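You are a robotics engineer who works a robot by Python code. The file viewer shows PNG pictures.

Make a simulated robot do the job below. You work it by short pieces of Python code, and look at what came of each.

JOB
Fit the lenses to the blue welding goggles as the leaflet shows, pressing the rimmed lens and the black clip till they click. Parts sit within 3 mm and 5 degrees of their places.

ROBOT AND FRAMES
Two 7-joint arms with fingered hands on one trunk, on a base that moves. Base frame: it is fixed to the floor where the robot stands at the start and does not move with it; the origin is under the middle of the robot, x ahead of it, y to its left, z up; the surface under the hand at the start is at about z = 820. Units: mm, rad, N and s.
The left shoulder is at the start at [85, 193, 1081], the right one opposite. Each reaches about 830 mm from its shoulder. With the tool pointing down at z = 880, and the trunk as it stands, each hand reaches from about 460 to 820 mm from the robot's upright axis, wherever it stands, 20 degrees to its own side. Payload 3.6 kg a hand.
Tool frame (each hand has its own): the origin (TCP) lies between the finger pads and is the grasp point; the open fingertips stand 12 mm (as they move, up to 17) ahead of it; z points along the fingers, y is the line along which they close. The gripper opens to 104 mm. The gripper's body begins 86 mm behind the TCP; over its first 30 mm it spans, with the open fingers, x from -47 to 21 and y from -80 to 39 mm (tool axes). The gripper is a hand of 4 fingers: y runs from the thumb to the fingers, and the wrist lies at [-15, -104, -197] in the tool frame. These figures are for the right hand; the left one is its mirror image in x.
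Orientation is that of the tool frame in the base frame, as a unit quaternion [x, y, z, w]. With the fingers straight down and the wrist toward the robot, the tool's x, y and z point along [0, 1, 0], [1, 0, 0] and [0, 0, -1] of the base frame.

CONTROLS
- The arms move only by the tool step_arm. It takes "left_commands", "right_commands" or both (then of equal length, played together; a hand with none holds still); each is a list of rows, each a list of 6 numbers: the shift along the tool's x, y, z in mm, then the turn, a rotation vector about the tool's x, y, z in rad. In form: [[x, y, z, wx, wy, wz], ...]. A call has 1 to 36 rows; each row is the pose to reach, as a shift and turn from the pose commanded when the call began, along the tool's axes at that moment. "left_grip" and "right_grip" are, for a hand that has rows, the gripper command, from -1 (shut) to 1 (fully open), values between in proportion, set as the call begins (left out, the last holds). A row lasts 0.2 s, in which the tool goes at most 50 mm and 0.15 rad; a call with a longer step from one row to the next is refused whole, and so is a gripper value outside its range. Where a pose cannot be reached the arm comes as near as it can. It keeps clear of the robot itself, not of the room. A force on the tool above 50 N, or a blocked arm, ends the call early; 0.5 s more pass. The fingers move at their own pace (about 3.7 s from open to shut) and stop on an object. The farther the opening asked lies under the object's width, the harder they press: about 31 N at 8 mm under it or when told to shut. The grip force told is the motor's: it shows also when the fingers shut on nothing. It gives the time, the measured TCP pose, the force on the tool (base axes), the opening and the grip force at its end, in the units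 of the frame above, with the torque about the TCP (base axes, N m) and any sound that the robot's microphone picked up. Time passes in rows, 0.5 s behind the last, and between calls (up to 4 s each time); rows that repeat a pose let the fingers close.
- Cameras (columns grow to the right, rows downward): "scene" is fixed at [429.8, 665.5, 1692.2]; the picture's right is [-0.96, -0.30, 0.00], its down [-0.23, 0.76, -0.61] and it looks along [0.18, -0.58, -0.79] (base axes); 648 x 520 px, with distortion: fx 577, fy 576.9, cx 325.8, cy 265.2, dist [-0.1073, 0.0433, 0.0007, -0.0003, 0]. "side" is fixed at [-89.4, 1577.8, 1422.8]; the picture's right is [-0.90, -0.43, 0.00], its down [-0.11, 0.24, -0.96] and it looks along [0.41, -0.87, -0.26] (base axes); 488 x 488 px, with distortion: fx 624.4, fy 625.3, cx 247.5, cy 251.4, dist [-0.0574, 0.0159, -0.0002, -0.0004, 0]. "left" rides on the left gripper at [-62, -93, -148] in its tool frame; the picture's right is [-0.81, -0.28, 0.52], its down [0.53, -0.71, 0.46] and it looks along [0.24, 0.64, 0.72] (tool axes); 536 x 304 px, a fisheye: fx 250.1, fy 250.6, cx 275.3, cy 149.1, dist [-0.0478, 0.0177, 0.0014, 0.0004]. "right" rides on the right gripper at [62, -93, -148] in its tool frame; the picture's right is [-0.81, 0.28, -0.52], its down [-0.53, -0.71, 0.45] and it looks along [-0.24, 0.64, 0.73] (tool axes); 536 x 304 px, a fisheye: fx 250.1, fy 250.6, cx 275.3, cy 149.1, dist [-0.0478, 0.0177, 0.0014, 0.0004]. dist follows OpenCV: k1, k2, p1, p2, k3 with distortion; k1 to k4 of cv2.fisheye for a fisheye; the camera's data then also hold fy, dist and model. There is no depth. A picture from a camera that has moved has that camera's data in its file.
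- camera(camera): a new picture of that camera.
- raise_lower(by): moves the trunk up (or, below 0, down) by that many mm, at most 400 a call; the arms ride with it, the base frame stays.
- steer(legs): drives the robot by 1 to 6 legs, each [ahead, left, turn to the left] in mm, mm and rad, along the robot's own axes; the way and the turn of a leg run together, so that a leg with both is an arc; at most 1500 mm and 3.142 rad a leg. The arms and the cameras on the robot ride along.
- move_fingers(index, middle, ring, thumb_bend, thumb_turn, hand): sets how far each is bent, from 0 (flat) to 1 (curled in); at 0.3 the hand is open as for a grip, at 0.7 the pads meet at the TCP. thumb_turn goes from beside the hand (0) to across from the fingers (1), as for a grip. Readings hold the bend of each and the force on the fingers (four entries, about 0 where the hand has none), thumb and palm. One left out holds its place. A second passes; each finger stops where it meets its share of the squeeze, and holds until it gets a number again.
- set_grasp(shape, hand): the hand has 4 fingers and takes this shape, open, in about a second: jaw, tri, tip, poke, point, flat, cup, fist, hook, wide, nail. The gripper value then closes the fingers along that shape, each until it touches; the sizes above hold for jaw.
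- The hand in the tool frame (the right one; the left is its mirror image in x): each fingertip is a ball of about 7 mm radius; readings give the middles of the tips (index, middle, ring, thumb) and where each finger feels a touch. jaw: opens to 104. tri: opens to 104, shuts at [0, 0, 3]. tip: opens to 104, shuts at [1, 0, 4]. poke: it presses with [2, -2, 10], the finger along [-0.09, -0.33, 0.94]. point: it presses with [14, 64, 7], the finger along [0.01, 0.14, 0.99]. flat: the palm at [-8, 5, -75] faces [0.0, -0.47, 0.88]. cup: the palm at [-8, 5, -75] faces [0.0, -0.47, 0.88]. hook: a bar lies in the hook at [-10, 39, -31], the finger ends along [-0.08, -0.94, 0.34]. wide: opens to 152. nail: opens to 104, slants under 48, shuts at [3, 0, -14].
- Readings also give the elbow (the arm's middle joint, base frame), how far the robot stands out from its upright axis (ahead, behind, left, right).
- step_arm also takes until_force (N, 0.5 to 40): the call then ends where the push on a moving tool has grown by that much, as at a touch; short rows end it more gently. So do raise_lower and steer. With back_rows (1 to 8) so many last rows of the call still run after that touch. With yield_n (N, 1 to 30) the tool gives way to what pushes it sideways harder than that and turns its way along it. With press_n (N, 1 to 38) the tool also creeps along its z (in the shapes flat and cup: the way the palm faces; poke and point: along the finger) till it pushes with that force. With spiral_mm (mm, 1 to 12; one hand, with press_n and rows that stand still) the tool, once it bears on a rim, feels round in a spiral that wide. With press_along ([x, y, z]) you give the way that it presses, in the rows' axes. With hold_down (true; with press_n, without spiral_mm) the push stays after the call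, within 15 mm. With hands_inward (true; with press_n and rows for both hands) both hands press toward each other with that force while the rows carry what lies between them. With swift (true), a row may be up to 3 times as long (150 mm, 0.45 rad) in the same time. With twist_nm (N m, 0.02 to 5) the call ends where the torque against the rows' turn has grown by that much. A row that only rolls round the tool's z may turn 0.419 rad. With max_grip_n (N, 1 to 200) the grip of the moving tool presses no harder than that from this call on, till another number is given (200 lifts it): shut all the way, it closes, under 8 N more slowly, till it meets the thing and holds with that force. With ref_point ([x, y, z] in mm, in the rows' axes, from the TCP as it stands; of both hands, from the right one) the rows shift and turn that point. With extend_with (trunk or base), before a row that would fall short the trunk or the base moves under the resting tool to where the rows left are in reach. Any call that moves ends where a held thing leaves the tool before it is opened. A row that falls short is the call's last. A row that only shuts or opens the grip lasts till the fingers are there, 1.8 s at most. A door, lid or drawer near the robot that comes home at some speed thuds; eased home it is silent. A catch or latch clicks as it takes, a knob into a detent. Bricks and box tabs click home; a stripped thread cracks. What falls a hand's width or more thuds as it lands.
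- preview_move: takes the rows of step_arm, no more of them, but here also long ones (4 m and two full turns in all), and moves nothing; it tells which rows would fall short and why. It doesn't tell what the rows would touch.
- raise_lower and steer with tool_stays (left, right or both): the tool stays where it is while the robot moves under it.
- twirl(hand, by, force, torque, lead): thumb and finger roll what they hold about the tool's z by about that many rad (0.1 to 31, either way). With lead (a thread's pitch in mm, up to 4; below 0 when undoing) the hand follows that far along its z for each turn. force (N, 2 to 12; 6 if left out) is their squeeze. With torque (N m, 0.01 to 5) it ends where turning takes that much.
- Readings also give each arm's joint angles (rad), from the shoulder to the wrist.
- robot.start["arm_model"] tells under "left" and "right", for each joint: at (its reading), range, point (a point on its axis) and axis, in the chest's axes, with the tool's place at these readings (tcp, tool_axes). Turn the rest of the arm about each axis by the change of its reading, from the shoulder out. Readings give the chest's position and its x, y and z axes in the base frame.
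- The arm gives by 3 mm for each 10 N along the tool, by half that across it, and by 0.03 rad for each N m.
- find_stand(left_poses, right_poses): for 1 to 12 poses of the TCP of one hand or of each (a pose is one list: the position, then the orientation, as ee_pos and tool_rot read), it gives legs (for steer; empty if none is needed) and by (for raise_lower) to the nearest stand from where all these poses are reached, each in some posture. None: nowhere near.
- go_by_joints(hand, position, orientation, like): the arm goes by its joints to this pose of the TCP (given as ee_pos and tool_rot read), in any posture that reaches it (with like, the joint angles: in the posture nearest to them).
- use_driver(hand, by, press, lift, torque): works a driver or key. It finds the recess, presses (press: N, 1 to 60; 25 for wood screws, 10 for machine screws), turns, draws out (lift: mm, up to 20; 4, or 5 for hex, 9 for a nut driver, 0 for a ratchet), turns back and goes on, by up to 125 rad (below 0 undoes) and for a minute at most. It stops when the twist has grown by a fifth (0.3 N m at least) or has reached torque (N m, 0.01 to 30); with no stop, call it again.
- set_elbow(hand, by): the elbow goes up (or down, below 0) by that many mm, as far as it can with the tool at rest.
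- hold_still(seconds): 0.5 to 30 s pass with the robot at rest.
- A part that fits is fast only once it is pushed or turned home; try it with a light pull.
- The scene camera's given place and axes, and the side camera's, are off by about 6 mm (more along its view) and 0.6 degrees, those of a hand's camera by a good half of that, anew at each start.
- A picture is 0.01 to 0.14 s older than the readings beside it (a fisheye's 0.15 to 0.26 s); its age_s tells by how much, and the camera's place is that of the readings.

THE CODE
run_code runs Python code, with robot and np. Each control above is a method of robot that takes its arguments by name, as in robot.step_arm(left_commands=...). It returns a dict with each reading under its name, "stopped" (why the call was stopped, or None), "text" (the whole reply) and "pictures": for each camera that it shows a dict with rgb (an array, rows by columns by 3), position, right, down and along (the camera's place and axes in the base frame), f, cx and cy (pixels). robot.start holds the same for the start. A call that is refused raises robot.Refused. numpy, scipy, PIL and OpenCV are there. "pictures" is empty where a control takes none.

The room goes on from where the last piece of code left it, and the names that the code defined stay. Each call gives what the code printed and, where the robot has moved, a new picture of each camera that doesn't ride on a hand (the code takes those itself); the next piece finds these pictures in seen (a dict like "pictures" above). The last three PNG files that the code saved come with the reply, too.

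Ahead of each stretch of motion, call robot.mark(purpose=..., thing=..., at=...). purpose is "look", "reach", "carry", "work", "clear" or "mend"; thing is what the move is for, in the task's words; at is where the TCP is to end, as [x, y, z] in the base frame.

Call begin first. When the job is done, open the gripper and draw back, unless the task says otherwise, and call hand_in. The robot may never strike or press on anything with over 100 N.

Request:
begin()

```text
The code runs in /workdir/runs/start0.
clock: 0.0
left_ee_pos: [407.9, 299.6, 1148.7]
left_tool_rot: [0.707, 0.707, -0.001, -0.001]
left_ft_force: [0.3, -0.8, -0.9]
left_wrist_torque: [-0.01, 0.02, 0.03]
left_gripper_width: 103.7
left_grasp_force: 0.0
left_shape: jaw
left_bend: [0.3, 0.3, 0.3, 0.3, 0.97]
left_finger forces: [0.0, 0.0, 0.0, 0.0, 0.1, 0.1]
left_fingertips: [[-6.3, 57.6, 3.2], [10.7, 59.0, 4.2], [27.8, 60.4, -0.2], [-0.4, -58.6, 2.1]]
left_joint angles: [2.311, 1.192, -0.703, 2.039, 1.592, -2.011, 0.773]
left_elbow: [214.8, 475.0, 1121.4]
right_ee_pos: [514.5, -49.2, 1122.7]
right_tool_rot: [0.707, 0.707, 0.001, 0.001]
right_ft_force: [-0.2, -0.1, 0.7]
right_wrist_torque: [0.02, -0.02, -0.01]
right_gripper_width: 103.7
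right_grasp_force: 0.1
right_shape: jaw
right_bend: [0.3, 0.3, 0.3, 0.3, 0.97]
right_finger forces: [0.0, 0.0, 0.1, 0.0, 0.0, 0.0]
right_fingertips: [[5.8, 58.2, 2.7], [-11.2, 59.3, 3.9], [-28.4, 58.9, -0.1], [-0.3, -58.9, 2.4]]
right_joint angles: [2.356, 0.426, -1.005, 1.785, -1.923, 1.99, -1.976]
right_elbow: [370.7, -297.7, 1154.4]
trunk travel left (down, up): [-312.0, 225.0]
robot x, y, heading: [-0.2, -3.1, 0.005]
stands out: [590.0, 282.0, 551.0, 371.0]
chest position: [67.4, 0.3, 1093.7]
chest axes: [[0.8322, 0.0, -0.5544], [0.0, 1.0, 0.0], [0.5544, 0.0, 0.8322]]
at 0 s; pictures: scene, side
```

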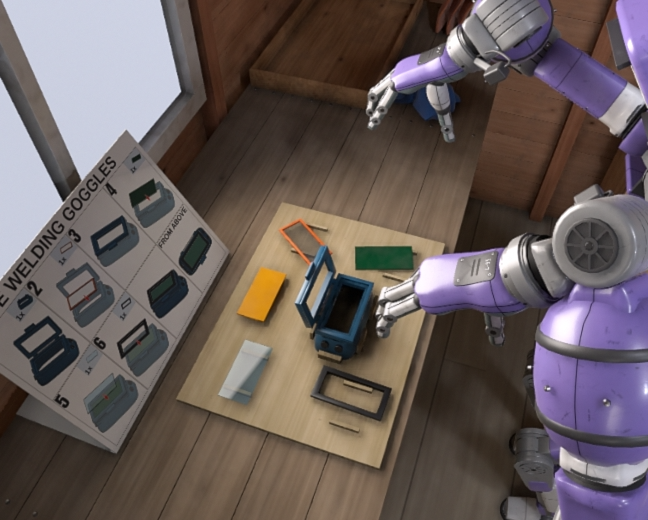

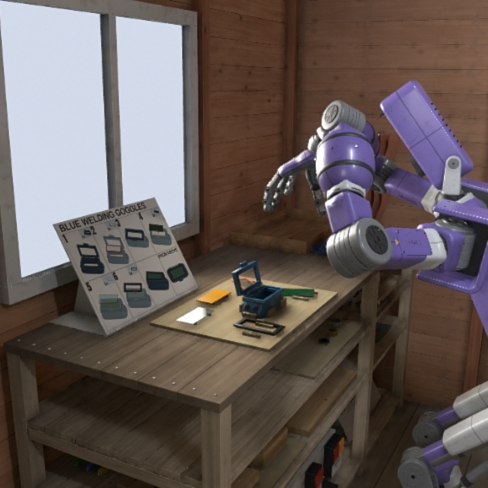

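```python
from PIL import Image
import cv2, os
print(robot.start.keys())
print(robot.start['pictures'].keys())
P={}
for c in ['scene','side','left','right']:
    r=robot.camera(camera=c)
    P[c]=r['pictures'][c]
    print(c,{k:v for k,v in P[c].items() if k!='rgb'})
def up(img,box,s,name):
    x0,y0,x1,y1=box
    im=cv2.resize(img[y0:y1,x0:x1],None,fx=s,fy=s,interpolation=cv2.INTER_CUBIC)
    Image.fromarray(im).save(name)
up(P['scene']['rgb'],(0,120,240,460),4,'a.png')
up(P['left']['rgb'],(0,0,536,304),2.5,'b.png')
up(P['right']['rgb'],(0,0,536,304),2.5,'c.png')
```

```text
dict_keys(['stopped', 'text', 'clock', 'left_ee_pos', 'left_tool_rot', 'left_ft_force', 'left_wrist_torque', 'left_gripper_width', 'left_grasp_force', 'left_shape', 'left_bend', 'left_finger forces', 'left_fingertips', 'left_joint angles', 'left_elbow', 'right_ee_pos', 'right_tool_rot', 'right_ft_force', 'right_wrist_torque', 'right_gripper_width', 'right_grasp_force', 'right_shape', 'right_bend', 'right_finger forces', 'right_fingertips', 'right_joint angles', 'right_elbow', 'trunk travel left (down, up)', 'robot x, y, heading', 'stands out', 'chest position', 'chest axes', 'pictures', 'arm_model'])
dict_keys(['scene', 'right', 'left', 'side'])
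scene {'position': array([ 429.8,  665.5, 1692.2]), 'right': array([-0.9553, -0.2956,  0.    ]), 'down': array([-0.2344,  0.7573, -0.6095]), 'along': array([ 0.1802, -0.5823, -0.7928]), 'f': 577.0, 'cx': 325.8, 'cy': 265.2, 'fy': 576.9, 'dist': array([-0.1073,  0.0433,  0.0007, -0.0003,  0.    ]), 'model': 'radial', 'age_s': 0.096}
side {'position': array([ -89.4, 1577.8, 1422.8]), 'right': array([-0.904 , -0.4275,  0.    ]), 'down': array([-0.1127,  0.2383, -0.9646]), 'along': array([ 0.4124, -0.872 , -0.2636]), 'f': 624.4, 'cx': 247.5, 'cy': 251.4, 'fy': 625.3, 'dist': array([-0.0574,  0.0159, -0.0002, -0.0004,  0.    ]), 'model': 'radial', 'age_s': 0.107}
left {'position': array([ 316.6,  236.6, 1294.9]), 'right': array([-0.2744, -0.811 , -0.5167]), 'down': array([-0.7137,  0.5319, -0.4558]), 'along': array([ 0.6445,  0.2437, -0.7247]), 'f': 250.1, 'cx': 275.3, 'cy': 149.1, 'fy': 250.6, 'dist': array([-0.0478,  0.0177,  0.0014,  0.0004]), 'model': 'fisheye', 'age_s': 0.204}
right {'position': array([ 420.8,   11.7, 1268.4]), 'right': array([ 0.2752, -0.8102,  0.5177]), 'down': array([-0.7134, -0.533 , -0.4549]), 'along': array([ 0.6445, -0.2441, -0.7246]), 'f': 250.1, 'cx': 275.3, 'cy': 149.1, 'fy': 250.6, 'dist': array([-0.0478,  0.0177,  0.0014,  0.0004]), 'model': 'fisheye', 'age_s': 0.229}
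at 0 s; pictures: a.png, b.png, c.png
```

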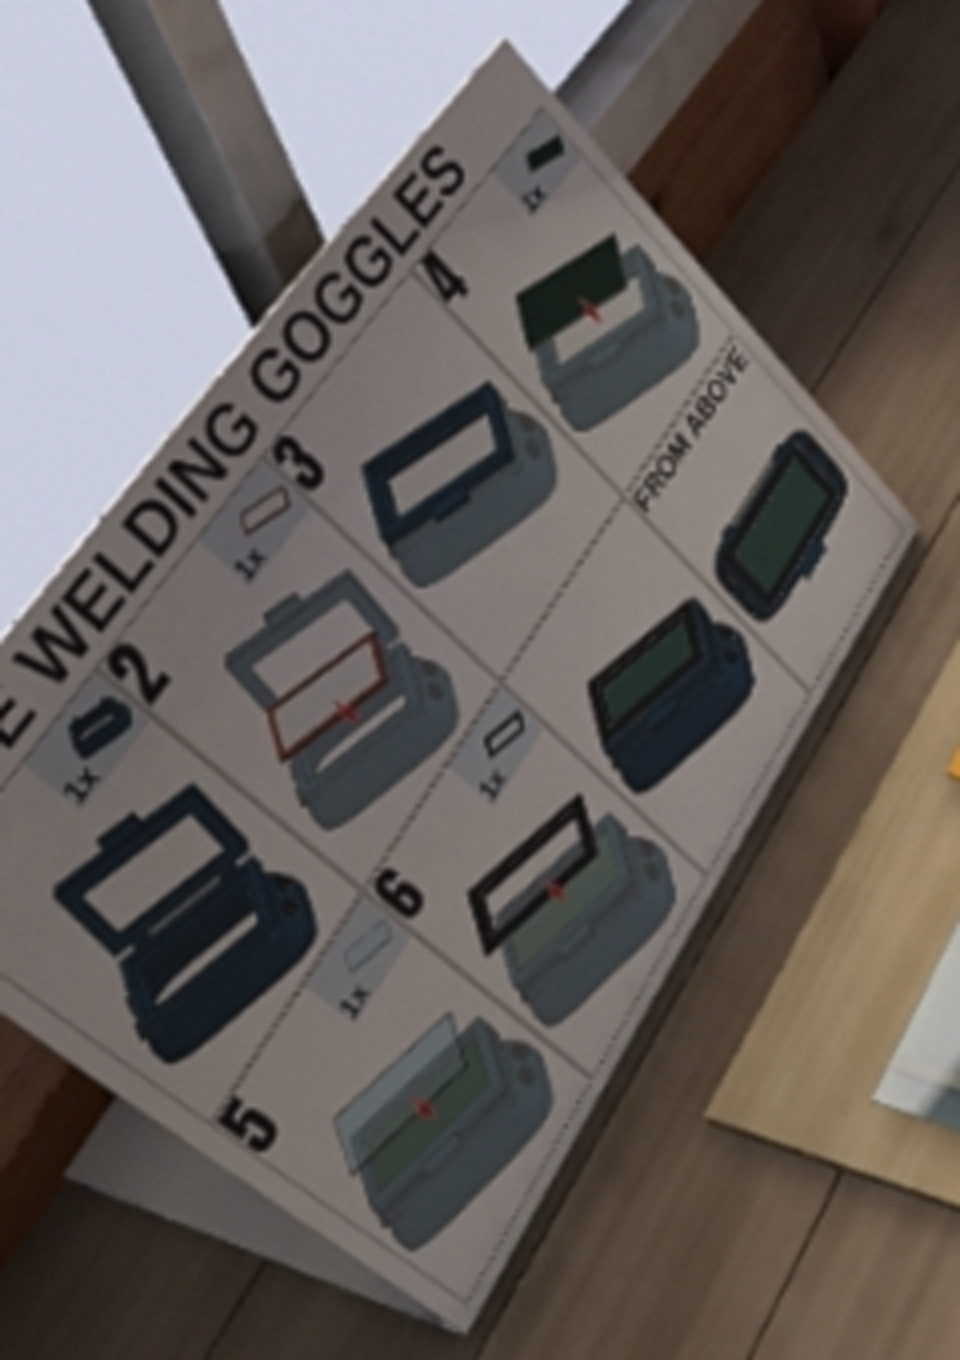

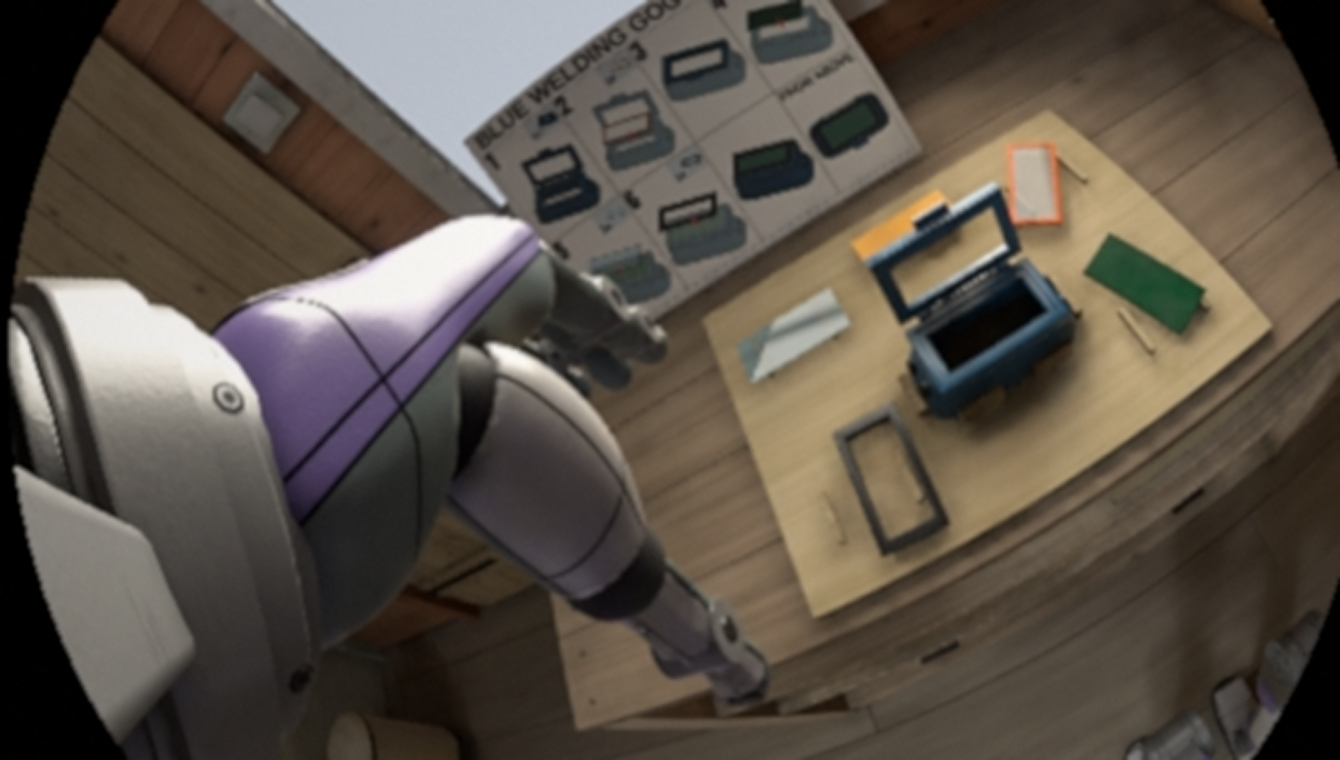

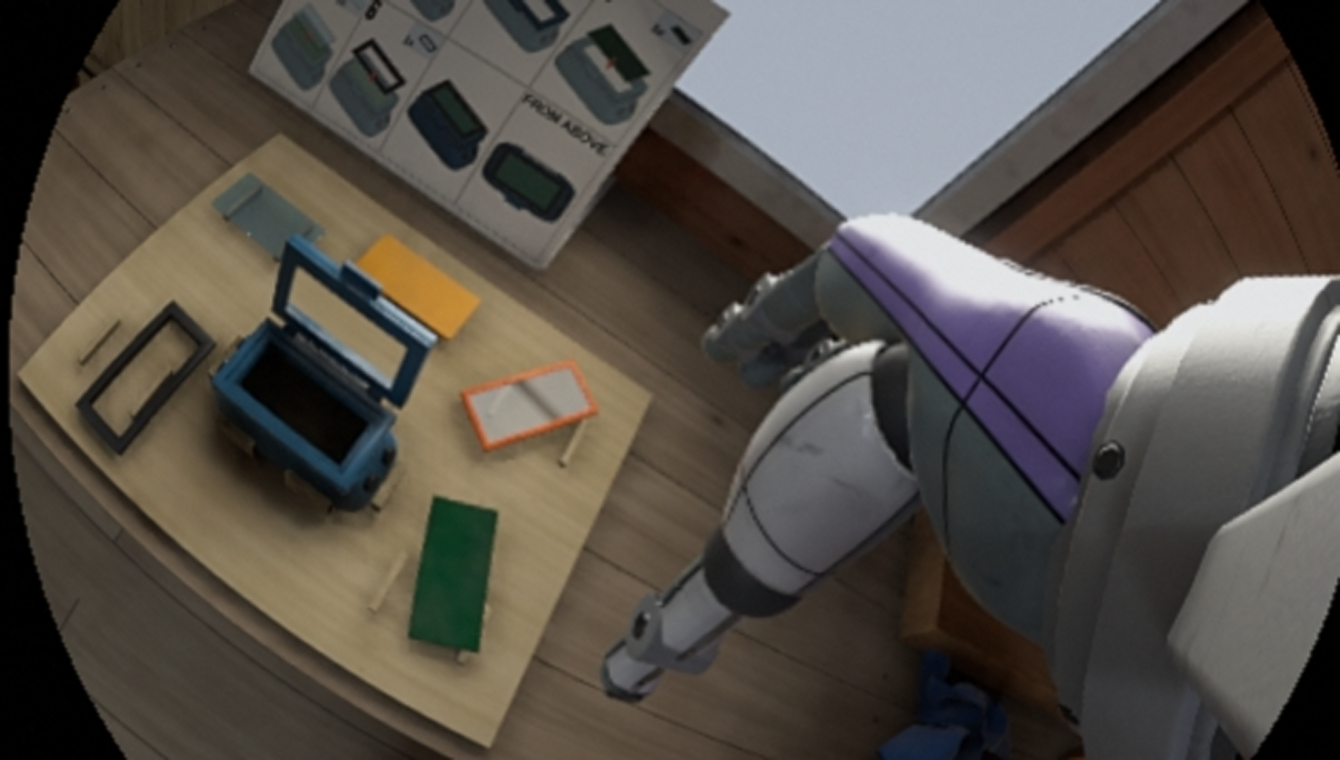

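```python
from scipy.spatial.transform import Rotation as Rot
def Kof(p): return np.array([[p['f'],0,p['cx']],[0,p.get('fy',p['f']),p['cy']],[0,0,1.]])
def Rof(p):
    R=np.array([p['right'],p['down'],p['along']],float)
    u,s,vt=np.linalg.svd(R); return u@vt
def proj(p,X):
    X=np.asarray(X,float).reshape(-1,3)
    Xc=(X-p['position'])@Rof(p).T
    d=np.asarray(p['dist'],float)
    if p['model']=='fisheye':
        r=np.hypot(Xc[:,0],Xc[:,1]); th=np.arctan2(r,Xc[:,2])
        td=th*(1+d[0]*th**2+d[1]*th**4+d[2]*th**6+d[3]*th**8)
        x=Xc[:,0]/np.maximum(r,1e-9)*td; y=Xc[:,1]/np.maximum(r,1e-9)*td
    else:
        a=Xc[:,0]/Xc[:,2]; b=Xc[:,1]/Xc[:,2]; r2=a*a+b*b
        k=1+d[0]*r2+d[1]*r2**2+d[4]*r2**3
        x=a*k+2*d[2]*a*b+d[3]*(r2+2*a*a); y=b*k+d[2]*(r2+2*b*b)+2*d[3]*a*b
    return np.c_[p['f']*x+p['cx'],p['fy']*y+p['cy']]
def ray(p,uv):
    uv=np.asarray(uv,float).reshape(-1,1,2)
    if p['model']=='fisheye':
        n=cv2.fisheye.undistortPoints(uv,Kof(p),np.asarray(p['dist'],float).reshape(4,1)).reshape(-1,2)
    else:
        n=cv2.undistortPoints(uv,Kof(p),np.asarray(p['dist'],float)).reshape(-1,2)
    v=np.c_[n,np.ones(len(n))]@Rof(p)
    return v/np.linalg.norm(v,axis=1,keepdims=True)
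def onz(p,uv,z):
    v=ray(p,uv); t=(z-p['position'][2])/v[:,2]
    return p['position']+v*t[:,None]
def tri(obs):
    A=np.zeros((3,3));b=np.zeros(3)
    for p,uv in obs:
        v=ray(p,uv)[0]; M=np.eye(3)-np.outer(v,v); A+=M; b+=M@p['position']
    X=np.linalg.solve(A,b)
    return X,[np.round(proj(p,X)[0]-uv,1) for p,uv in obs]
def gam(img,g=0.6): return (255*(img/255.)**g).astype(np.uint8)
def up(img,box,s,name,g=1.0,grid=10):
    x0,y0,x1,y1=box
    im=cv2.resize(gam(img,g)[y0:y1,x0:x1],None,fx=s,fy=s,interpolation=cv2.INTER_CUBIC).copy()
    if grid:
        for x in range((x0//grid+1)*grid,x1,grid):
            X=int(round((x-x0+.5)*s-.5)); cv2.line(im,(X,0),(X,8),(255,255,0),1); cv2.putText(im,str(x),(X-12,20),0,0.4,(255,255,0),1)
        for y in range((y0//grid+1)*grid,y1,grid):
            Y=int(round((y-y0+.5)*s-.5)); cv2.line(im,(0,Y),(8,Y),(255,255,0),1); cv2.putText(im,str(y),(10,Y+4),0,0.4,(255,255,0),1)
    if name: Image.fromarray(im).save(name)
    return im
up(P['scene']['rgb'],(200,195,440,450),5,'a.png',0.7)
up(P['side']['rgb'],(140,240,350,360),7,'b.png',0.7)
up(P['right']['rgb'],(10,55,260,290),5,'c.png',0.7)
```

```text
at 0 s; pictures: a.png, b.png, c.png
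```

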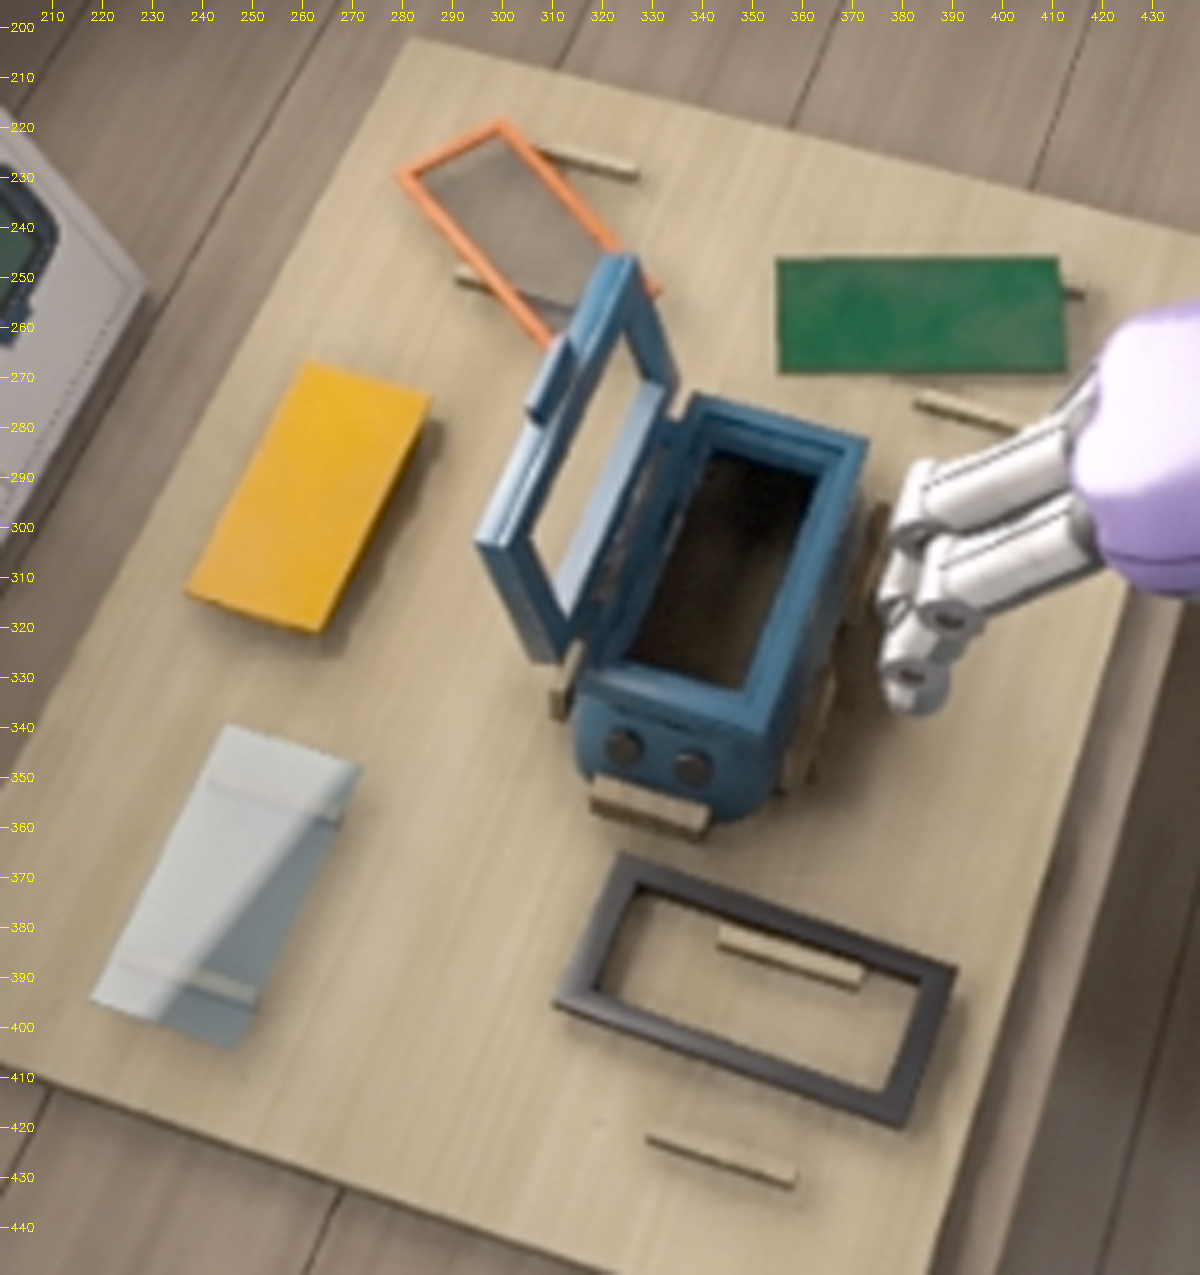

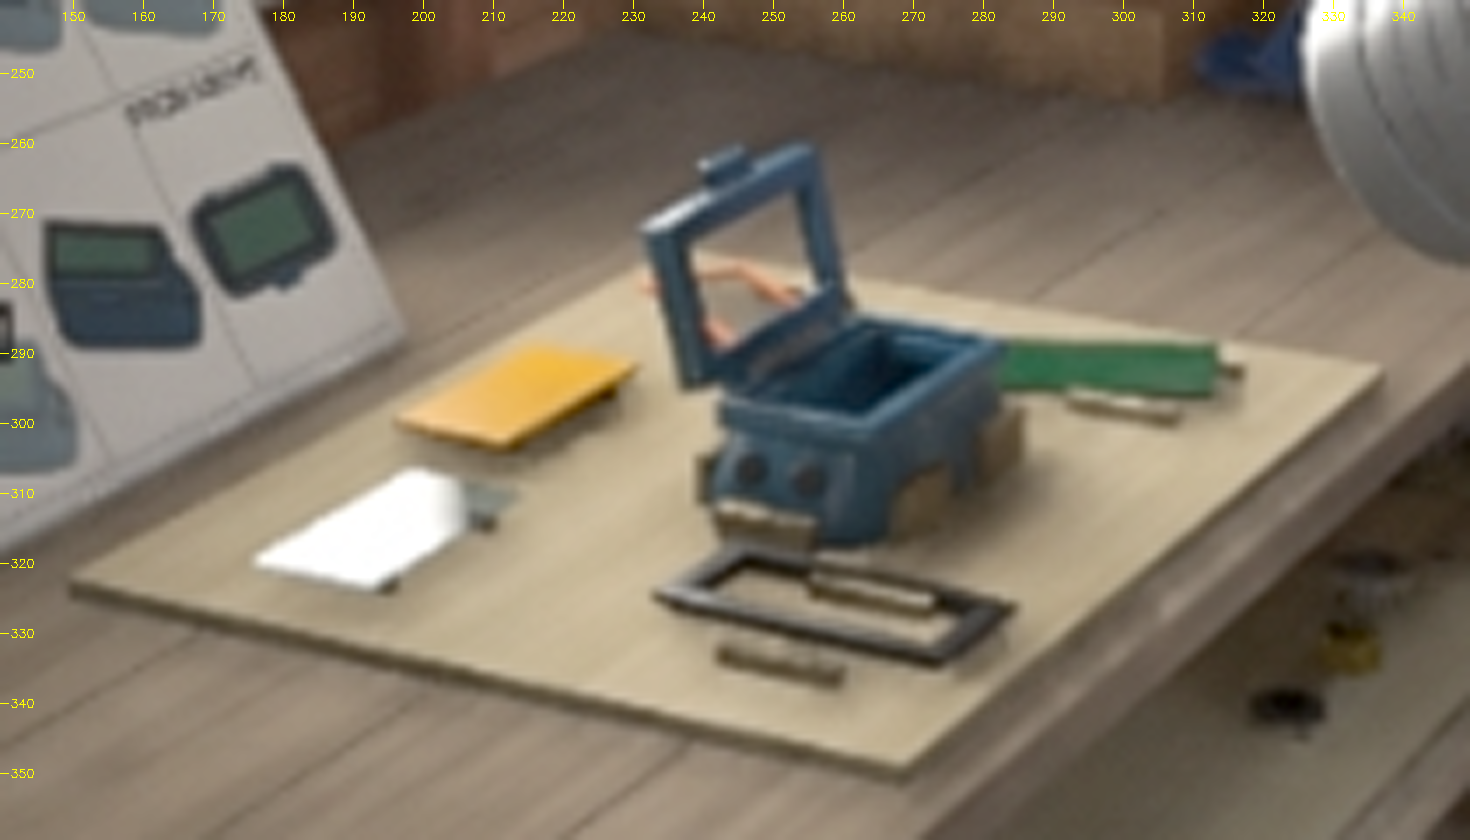

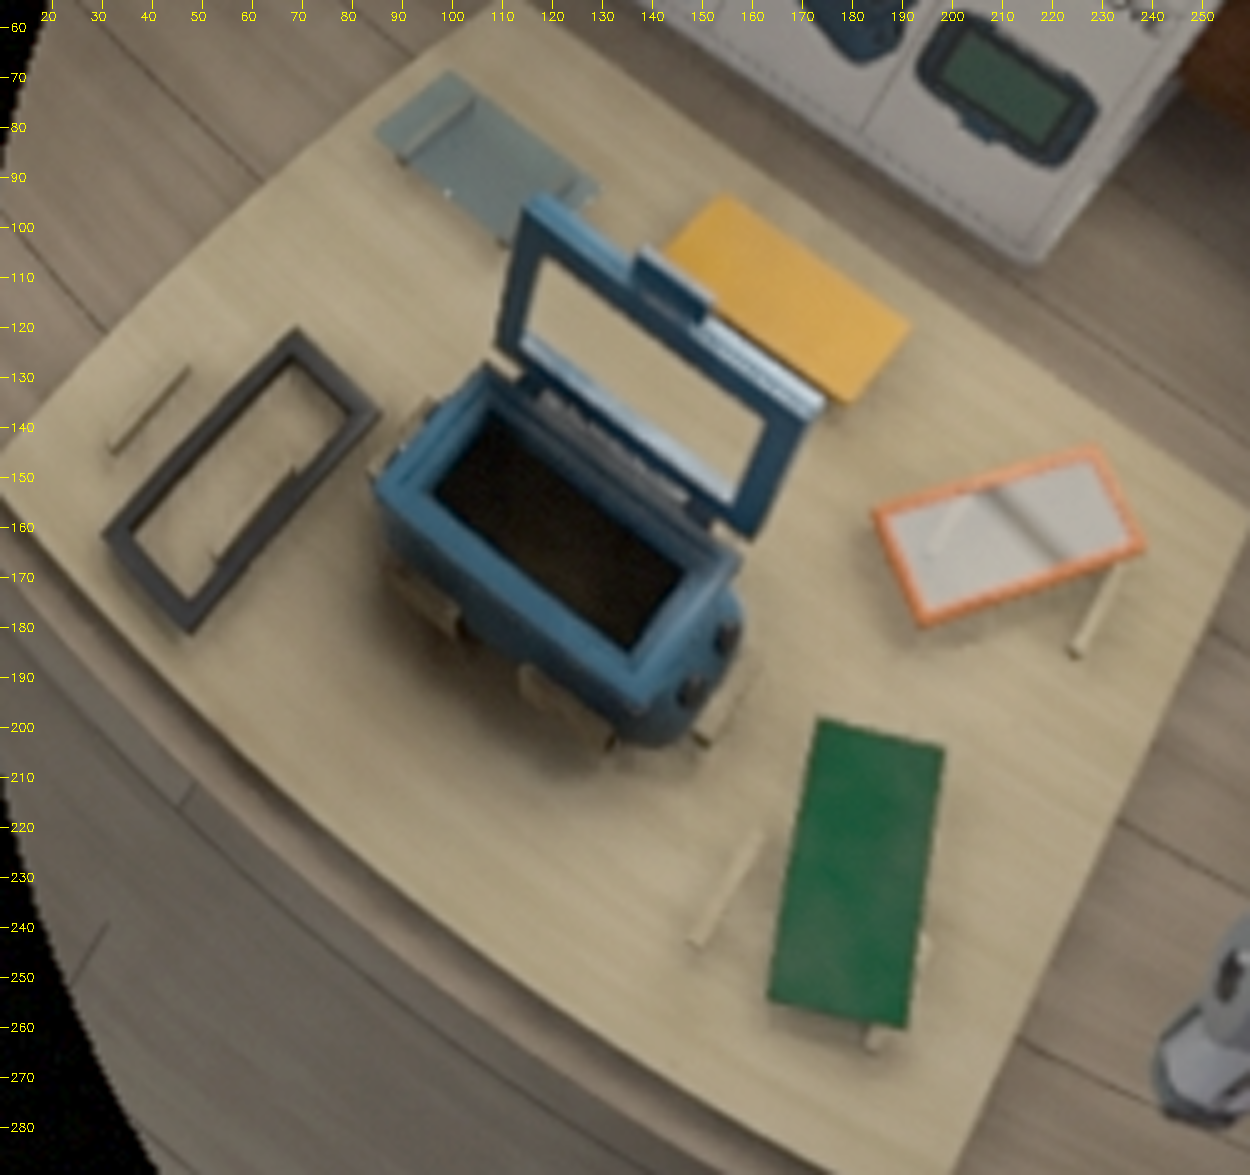

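```python
def shot(c,n=6):
    ims=[]
    for i in range(n):
        p=robot.camera(camera=c)['pictures'][c]; ims.append(p['rgb'].astype(float))
    p=dict(p); p['rgbf']=np.mean(ims,0); p['rgb']=np.clip(p['rgbf']+.5,0,255).astype(np.uint8)
    p['std']=np.std(ims,0).mean()
    return p
for c in P: 
    P[c]=shot(c); print(c,P[c]['std'])
P0=dict(P)
up(P['left']['rgb'],(270,35,520,255),5,'a.png',0.7)
def rect(p,O,U,V,w,h,s,g=0.7):
    uu,vv=np.meshgrid(np.arange(int(w*s))/s,np.arange(int(h*s))/s)
    X=np.asarray(O,float)+uu[...,None]*np.asarray(U,float)+vv[...,None]*np.asarray(V,float)
    uv=proj(p,X.reshape(-1,3)).reshape(uu.shape+(2,)).astype(np.float32)
    return cv2.remap(gam(p['rgb'],g),uv[...,0],uv[...,1],cv2.INTER_CUBIC)
TR,e1=tri([(P['scene'],(126,129.5)),(P['side'],(154,197)),(P['right'],(292,5))])
BR,e2=tri([(P['scene'],(229.5,252)),(P['side'],(197.5,286.5)),(P['right'],(216.5,107.5))])
BL,e3=tri([(P['scene'],(116,453)),(P['side'],(106,335)),(P['right'],(99.5,28))])
print(TR,e1,BR,e2,BL,e3)
U=BR-BL; w=np.linalg.norm(U); U/=w; V=BR-TR; h=np.linalg.norm(V); V/=h
Image.fromarray(rect(P['scene'],BL-V*h,U,V,w,h,3.2)).save('b.png')
Image.fromarray(rect(P['left'],BL-V*h,U,V,w,h,3.2)).save('c.png')
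```

```text
scene 0.6614326180576465
side 0.6825918576725577
left 1.9215483154543467
right 4.637798100735732
[ 960.54133619   36.461518   1085.91884569] [array([ 6.7, -3.3]), array([-3.5,  0.6]), array([-1.1, -0.7])] [812.91224447  41.09598388 827.02141356] [array([ 3., -5.]), array([-3. ,  0.6]), array([-2.9,  1.1])] [829.12307812 460.06120799 823.48433414] [array([ 4.2, -8. ]), array([-3.6,  2.2]), array([-2.5, -0.6])]
at 0 s; pictures: a.png, b.png, c.png
```

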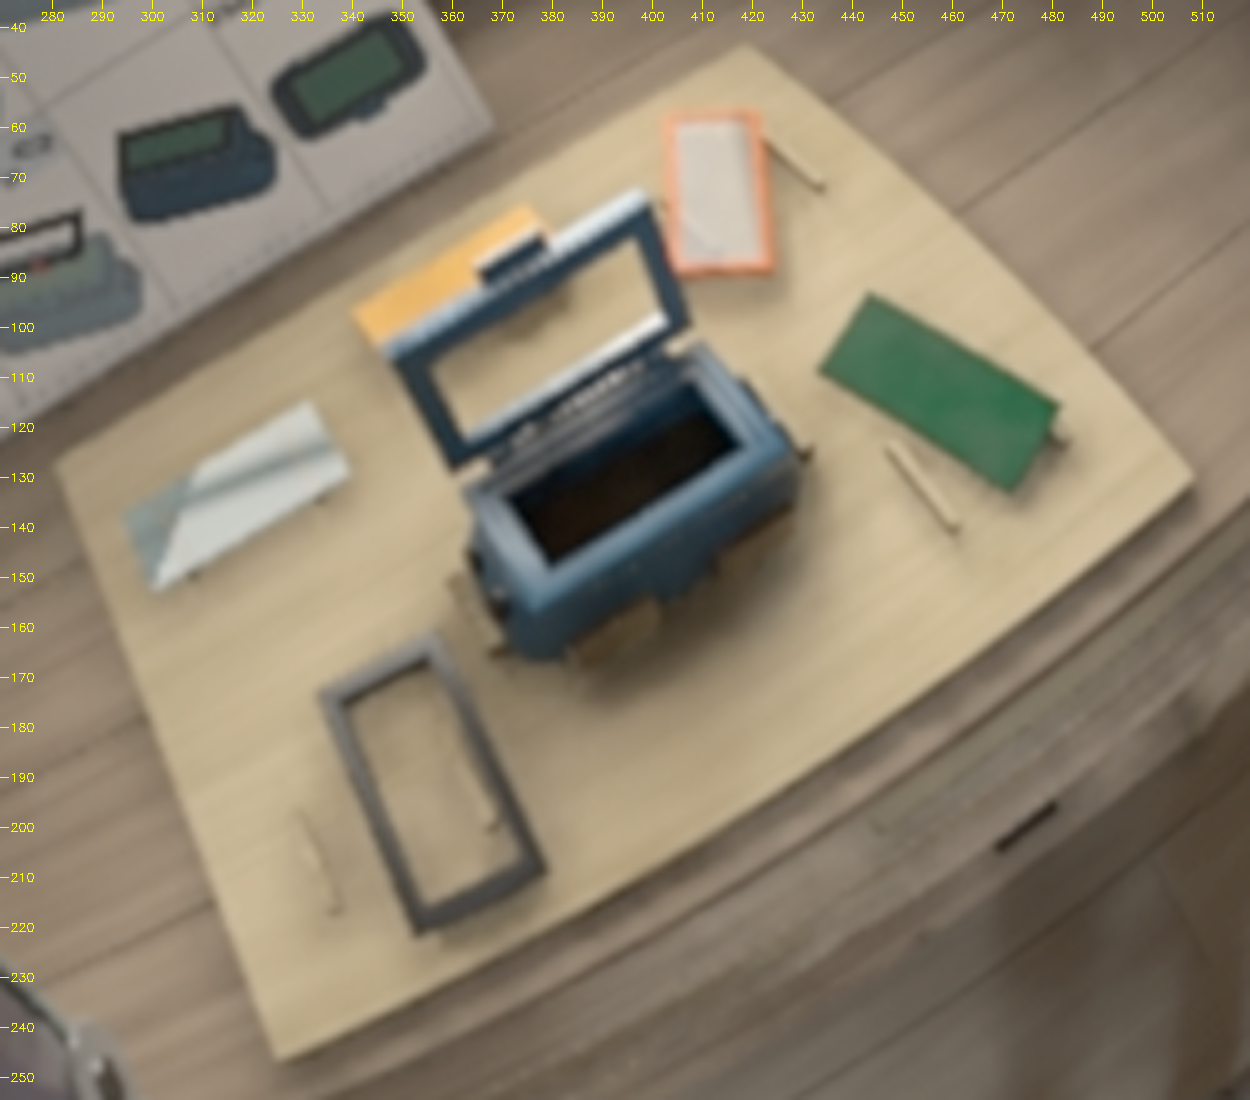

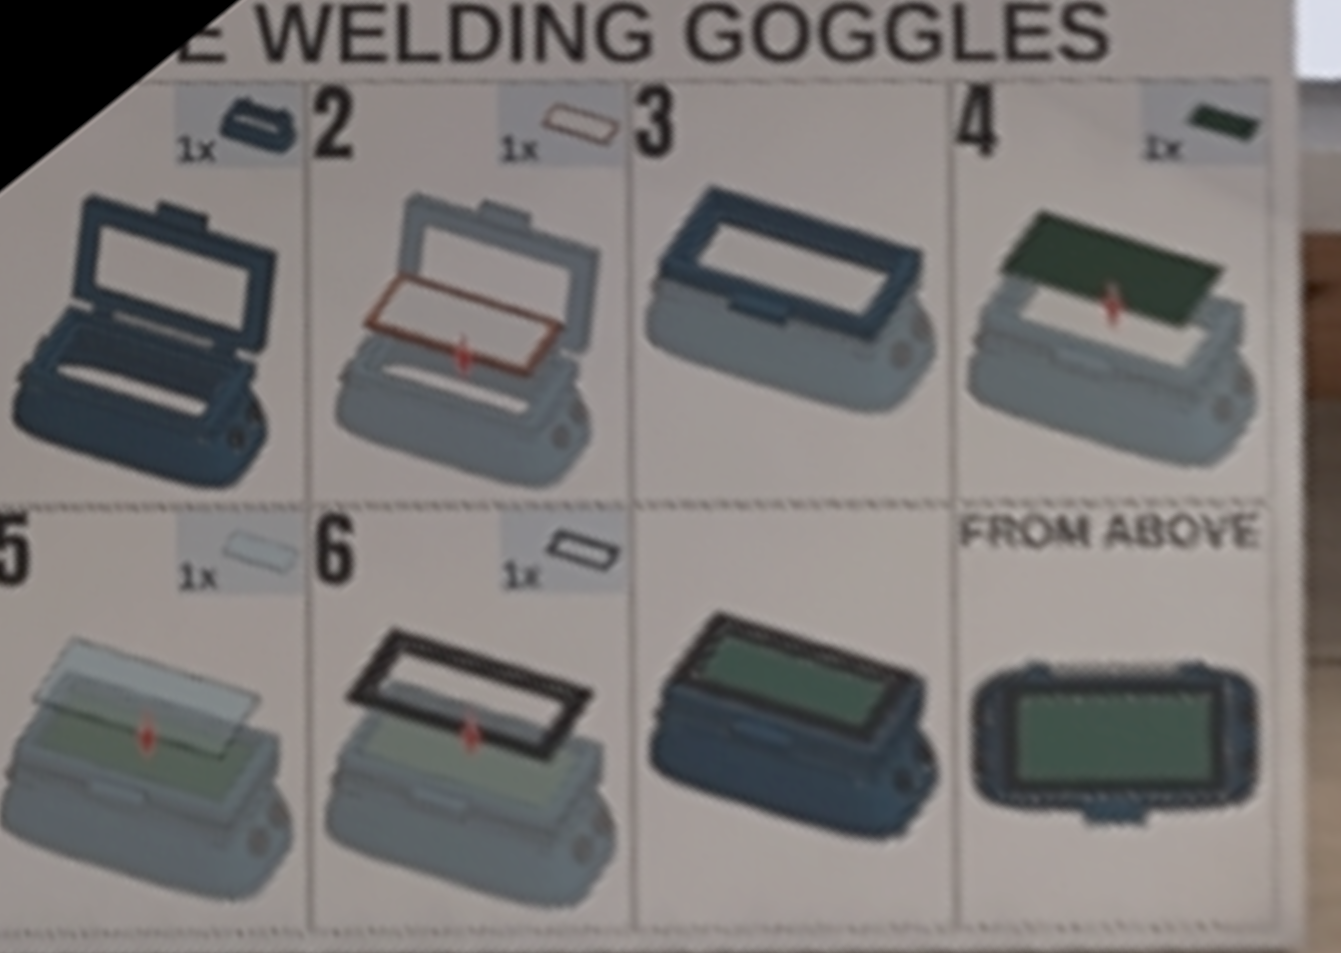

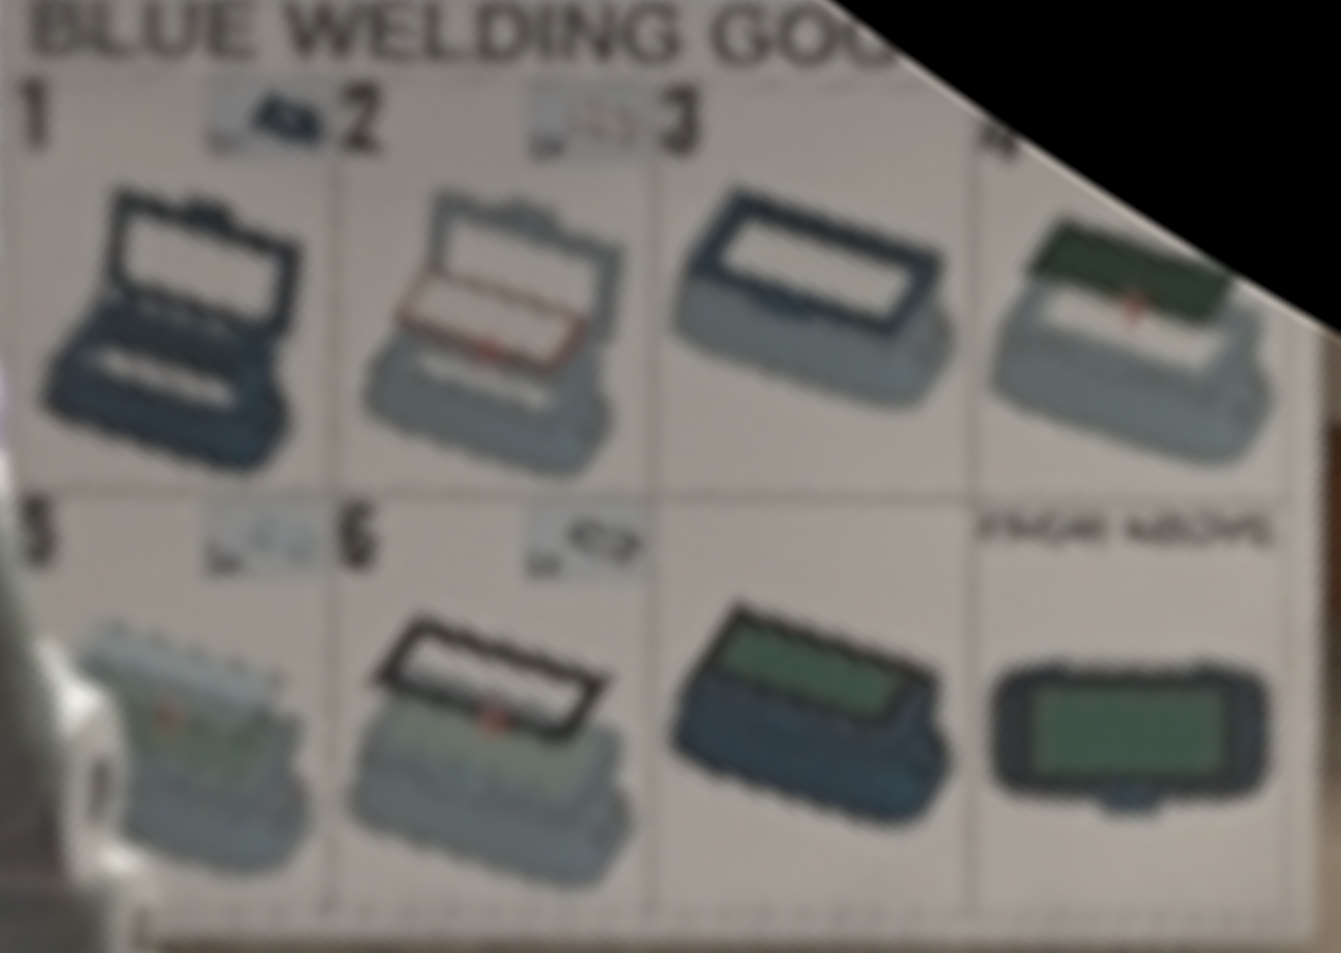

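```python
from scipy.optimize import least_squares
np.set_printoptions(precision=2,suppress=True,linewidth=160)
def c2p(o,s): return lambda X,Y:(o[0]+(X+.5)/s-.5,o[1]+(Y+.5)/s-.5)
S=c2p((200,195),5);Rr=c2p((10,55),5);L=c2p((270,35),5);D=c2p((140,240),7)
OBS={
'g+-':dict(scene=S(777,258),right=Rr(946,748),left=L(869,292)),
'g--':dict(scene=S(1058,257),right=Rr(908,1029),left=L(1061,404),side=D(1217,345)),
'g-+':dict(scene=S(1068,371),right=Rr(767,1000),left=L(1010,494),side=D(1217,394)),
'g++':dict(scene=S(779,371),right=Rr(818,716),left=L(819,371)),
'y+-':dict(scene=S(306,361),right=Rr(911,325),left=L(528,205),side=D(535,346)),
'y--':dict(scene=S(432,397),right=Rr(848,405),side=D(637,366)),
'y-+':dict(scene=S(320,630),side=D(505,442)),
'y++':dict(scene=S(186,591),right=Rr(724,194),left=L(352,314),side=D(396,421)),
'c+-':dict(scene=S(228,724),right=Rr(602,188),left=L(311,401),side=D(412,468)),
'c--':dict(scene=S(362,765),left=L(351,474),side=D(523,493)),
'c-+':dict(scene=S(237,1049),right=Rr(374,132),left=L(156,593),side=D(376,587)),
'c++':dict(scene=S(91,999),right=Rr(449,70),left=L(123,516),side=D(254,561)),
'k+-':dict(scene=S(621,851),right=Rr(382,413),left=L(435,632),side=D(738,545)),
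'k--':dict(scene=S(958,968),right=Rr(191,633),left=L(548,872),side=D(1018,605)),
'k-+':dict(scene=S(904,1127),right=Rr(102,535),left=L(417,937),side=D(940,659)),
'k++':dict(scene=S(553,1000),right=Rr(297,326),left=L(318,692),side=D(654,594)),
'r1':dict(scene=S(503,118),right=Rr(1145,548),left=L(759,110)),
'r2':dict(scene=S(395,175),right=Rr(1097,444),left=L(665,113)),
'r3':dict(right=Rr(872,512),left=L(673,278)),
'r4':dict(scene=S(663,291),right=Rr(921,628),left=L(775,273)),
'b+-':dict(scene=S(695,393),right=Rr(741,558),left=L(701,343)),
'b--':dict(scene=S(868,440),right=Rr(638,708),left=L(786,448),side=D(1003,343)),
'b-+':dict(scene=S(765,725),right=Rr(374,485),left=L(535,612),side=D(868,428)),
'b++':dict(scene=S(580,675),right=Rr(488,363),left=L(465,490),side=D(722,402)),
'm+-':dict(scene=S(408,38),left=L(746,43),right=(260.3,158.5)),
'm--':dict(left=L(1194,477),side=D(1385,368),right=(195.5,298),scene=(444.5,242.5)),
'm-+':dict(left=L(279,1061),side=D(903,768),scene=(379.5,466.5),right=(7.5,150)),
'm++':dict(left=L(53,465),side=D(70,580),scene=(177,398.5),right=(111.5,53)),
'lid-':dict(scene=S(636,256),right=Rr(812,420),left=L(647,203),side=D(815,148)),
'lid+':dict(scene=S(503,545),right=Rr(522,212),left=L(390,360),side=D(665,232)),
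}
cams=['scene','side','left','right']
def adj(p,d):
    q=dict(p); R=Rof(p); 
    q['position']=np.asarray(p['position'])+d[:3]@R
    R2=Rot.from_rotvec(d[3:6]).as_matrix().T@R
    q['right'],q['down'],q['along']=R2
    return q
names=list(OBS)
X0=np.array([tri([(P0[c],uv) for c,uv in OBS[n].items()])[0] for n in names])
sig={'scene':[4,4,7]+[.007]*3,'side':[4,4,7]+[.007]*3,'left':[2,2,3.5]+[.004]*3,'right':[2,2,3.5]+[.004]*3}
def res(v):
    Q={c:adj(P0[c],v[6*i:6*i+6]) for i,c in enumerate(cams)}
    X=v[24:].reshape(-1,3); r=[]
    for n,x in zip(names,X):
        for c,uv in OBS[n].items(): r+=list((proj(Q[c],x)[0]-uv)/0.5)
    for i,c in enumerate(cams): r+=list(v[6*i:6*i+6]/sig[c])
    return np.array(r)
sol=least_squares(res,np.r_[np.zeros(24),X0.ravel()],loss='soft_l1',x_scale='jac')
v=sol.x
DC={c:v[6*i:6*i+6] for i,c in enumerate(cams)}
Q={c:adj(P0[c],DC[c]) for c in cams}
for c in cams: print(c,DC[c][:3],np.degrees(DC[c][3:]))
XP=dict(zip(names,v[24:].reshape(-1,3)))
for n in names: print(n,XP[n],{c:np.round(proj(Q[c],XP[n])[0]-uv,1).tolist() for c,uv in OBS[n].items()})
for k in 'gyckbm':
    q=[XP[k+s] for s in ['+-','--','-+','++']]
    print(k,[round(np.linalg.norm(q[i]-q[(i+1)%4]),1) for i in range(4)],np.mean(q,0))
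q=[XP['r%d'%i] for i in (1,2,3,4)];print([round(np.linalg.norm(q[i]-q[(i+1)%4]),1) for i in range(4)],np.mean(q,0))
```

```text
scene [ 0.78 -1.22 14.98] [ 0.21 -0.2   0.48]
side [-2.05  1.04 -7.39] [-0.04 -0.45 -0.23]
left [ 3.14 -0.69 -1.72] [-0.04  0.16 -0.09]
right [-1.36 -1.74 -3.21] [ 0.05 -0.24  0.18]
g+- [589.47 -29.53 834.12] {'scene': [-0.0, 0.1], 'right': [-0.0, 0.0], 'left': [0.0, -0.2]}
g-- [487.19 -59.8  835.78] {'scene': [-0.2, -0.1], 'right': [-0.0, -0.3], 'left': [0.1, 0.2], 'side': [0.6, -0.0]}
g-+ [472.4  -11.93 830.89] {'scene': [0.1, -0.5], 'right': [-0.1, -0.2], 'left': [0.2, 0.3], 'side': [-0.3, 0.2]}
g++ [575.66  17.65 828.12] {'scene': [0.0, -0.1], 'right': [0.0, 0.2], 'left': [-0.4, -0.0]}
y+- [742.93  70.25 837.55] {'scene': [-0.0, -0.0], 'right': [0.1, 0.3], 'left': [-0.3, 0.2], 'side': [-0.1, -0.2]}
y-- [692.97  72.4  836.59] {'scene': [-0.1, 0.1], 'right': [0.1, -0.0], 'side': [0.3, -0.1]}
y-+ [696.55 178.74 837.36] {'scene': [-0.1, 0.0], 'side': [0.1, -0.0]}
y++ [746.98 177.34 837.23] {'scene': [0.0, 0.1], 'right': [-0.1, -0.1], 'left': [0.2, -0.4], 'side': [-0.0, 0.1]}
c+- [713.15 222.26 837.4 ] {'scene': [0.1, -0.3], 'right': [0.2, -0.1], 'left': [-0.6, 0.3], 'side': [0.1, 0.3]}
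c-- [664.21 224.05 836.49] {'scene': [0.1, -0.0], 'left': [-0.1, -0.2], 'side': [-0.0, 0.1]}
c-+ [667.09 331.11 836.39] {'scene': [0.1, -0.4], 'right': [-0.3, 0.2], 'left': [-0.2, -0.0], 'side': [-0.6, 0.2]}
c++ [717.63 329.57 836.95] {'scene': [0.1, -0.1], 'right': [0.1, -0.1], 'left': [-0.1, 0.0], 'side': [-0.0, 0.2]}
k+- [572.07 228.73 833.54] {'scene': [0.2, 0.2], 'right': [-0.0, -0.1], 'left': [0.3, -0.2], 'side': [-0.3, -0.1]}
k-- [456.58 237.33 832.73] {'scene': [0.1, -0.1], 'right': [-0.3, -0.0], 'left': [0.1, -0.2], 'side': [-0.2, 0.2]}
k-+ [460.58 294.5  832.96] {'scene': [-0.1, -0.3], 'right': [0.1, -0.1], 'left': [-0.3, 0.2], 'side': [0.3, 0.2]}
k++ [577.26 285.73 834.04] {'scene': [0.1, 0.0], 'right': [0.2, 0.1], 'left': [-0.2, 0.1], 'side': [-0.1, -0.1]}
r1 [711.03 -65.05 838.41] {'scene': [0.1, -0.0], 'right': [0.1, 0.1], 'left': [-0.4, 0.1]}
r2 [742.58 -25.29 839.03] {'scene': [-0.2, -0.6], 'right': [-0.3, 0.1], 'left': [-0.0, 0.3]}
r3 [659.21  40.   832.29] {'right': [-0.0, 0.2], 'left': [-0.2, -0.1]}
r4 [625.89   0.24 836.4 ] {'scene': [0.0, 0.2], 'right': [-0.0, 0.1], 'left': [0.0, -0.3]}
b+- [594.07  68.35 871.81] {'scene': [-0.0, 0.0], 'right': [-0.1, 0.1], 'left': [-0.1, -0.1]}
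b-- [530.73  71.03 871.04] {'scene': [0.0, 0.4], 'right': [0.5, -1.2], 'left': [0.4, 0.4], 'side': [0.4, -0.4]}
b-+ [534.71 192.7  873.9 ] {'scene': [-0.1, 0.4], 'right': [-0.1, 0.4], 'left': [-0.1, -0.6], 'side': [0.2, -0.2]}
b++ [598.11 189.37 872.38] {'scene': [-0.0, -0.5], 'right': [-0.2, 0.3], 'left': [-0.2, 0.1], 'side': [-0.3, 0.1]}
m+- [ 767.08 -107.59  824.69] {'scene': [0.1, 0.1], 'left': [0.1, 0.3], 'right': [0.3, -0.4]}
m-- [426.87 -95.36 824.21] {'left': [0.1, -0.2], 'side': [-0.1, -0.2], 'right': [0.1, 0.1], 'scene': [-0.1, 0.5]}
m-+ [444.08 363.93 824.35] {'left': [0.7, -0.2], 'side': [0.1, -0.1], 'scene': [-0.0, 0.3], 'right': [-0.1, -0.3]}
m++ [781.96 352.61 827.42] {'left': [0.6, 0.2], 'side': [0.2, -0.2], 'scene': [-0.4, -0.0], 'right': [-0.3, -0.0]}
lid- [616.51  66.58 937.59] {'scene': [-0.4, -0.1], 'right': [-0.8, 0.1], 'left': [0.6, -0.4], 'side': [-0.1, 0.1]}
lid+ [621.06 189.73 937.05] {'scene': [0.3, 0.2], 'right': [0.6, -0.4], 'left': [0.2, 0.3], 'side': [-0.1, -0.2]}
g [np.float64(106.7), np.float64(50.3), np.float64(107.5), np.float64(49.5)] [531.18 -20.9  832.23]
y [np.float64(50.0), np.float64(106.4), np.float64(50.4), np.float64(107.2)] [719.86 124.68 837.18]
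c [np.float64(49.0), np.float64(107.1), np.float64(50.6), np.float64(107.4)] [690.52 276.75 836.81]
k [np.float64(115.8), np.float64(57.3), np.float64(117.0), np.float64(57.2)] [516.62 261.57 833.32]
b [np.float64(63.4), np.float64(121.8), np.float64(63.5), np.float64(121.1)] [564.41 130.36 872.28]
m [np.float64(340.4), np.float64(459.6), np.float64(338.1), np.float64(460.5)] [605.   128.4  825.17]
[np.float64(50.8), np.float64(106.1), np.float64(52.0), np.float64(107.3)] [684.68 -12.52 836.53]
at 0 s; pictures: none, as the robot has not moved
```

```python
a=up(P0['scene']['rgb'],(355,20,520,150),6,None,0.7)
b=up(P0['scene']['rgb'],(365,230,530,360),6,None,0.7)
Image.fromarray(np.vstack([a,b])).save('a.png')
up(P0['scene']['rgb'],(288,238,385,368),11,'b.png',0.55)
up(P0['side']['rgb'],(225,255,320,345),14,'c.png',0.6)
print(robot.start['arm_model'])
```

```text
{'left': {'at': [2.31064, 1.19136, -0.7025, 2.03854, 1.59087, -2.0101, 0.77353], 'range': [[-1.15192, 2.96706], [-0.40143, 2.56563], [-2.56563, 2.56563], [0.03491, 2.51327], [-2.86234, 2.86234], [-2.00713, 2.00713], [-3.00197, 3.00197]], 'point': [[20.0, 124.6, 0.0], [20.0, 192.6, 0.0], [45.6, 279.6, 23.4], [103.2, 475.4, 106.1], [92.2, 438.2, 194.6], [55.6, 314.4, 341.9], [107.5, 314.4, 323.7]], 'axis': [[0.0, -1.0, 0.0], [-0.6742, 0.0, 0.7385], [-0.2735, -0.9289, -0.2497], [0.9592, -0.2826, 0.0008], [0.187, 0.6324, -0.7518], [-0.2313, -0.7154, -0.6593], [-0.9436, 0.0, 0.331]], 'slides': [False, False, False, False, False, False, False], 'tcp': [251.9, 299.4, 235.6], 'tool_axes': [[0.0, 1.0, 0.0], [0.8322, 0.0, 0.5544], [0.5544, 0.0, -0.8322]]}, 'right': {'at': [2.35637, 0.42603, -1.00583, 1.78477, -1.9237, 1.9902, -1.97641], 'range': [[-1.15192, 2.96706], [-0.40143, 2.56563], [-2.56563, 2.56563], [0.03491, 2.51327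], [-2.86234, 2.86234], [-2.00713, 2.00713], [-3.00197, 3.00197]], 'point': [[20.0, -124.6, 0.0], [20.0, -192.6, 0.0], [80.2, -231.3, 60.3], [217.0, -299.1, 219.2], [210.0, -228.8, 285.1], [158.0, -64.5, 378.0], [210.0, -64.5, 359.9]], 'axis': [[0.0, -1.0, 0.0], [0.7073, 0.0, -0.7069], [0.6437, -0.4133, 0.644], [-0.7538, -0.4875, 0.4405], [-0.2655, 0.8393, 0.4744], [-0.3034, 0.3944, -0.8674], [0.9439, 0.0, -0.3301]], 'slides': [False, False, False, False, False, False, False], 'tcp': [354.4, -49.5, 272.0], 'tool_axes': [[-0.0001, 1.0, -0.0002], [0.8317, 0.0002, 0.5552], [0.5552, -0.0001, -0.8317]]}}
at 0 s; pictures: a.png, b.png, c.png
```

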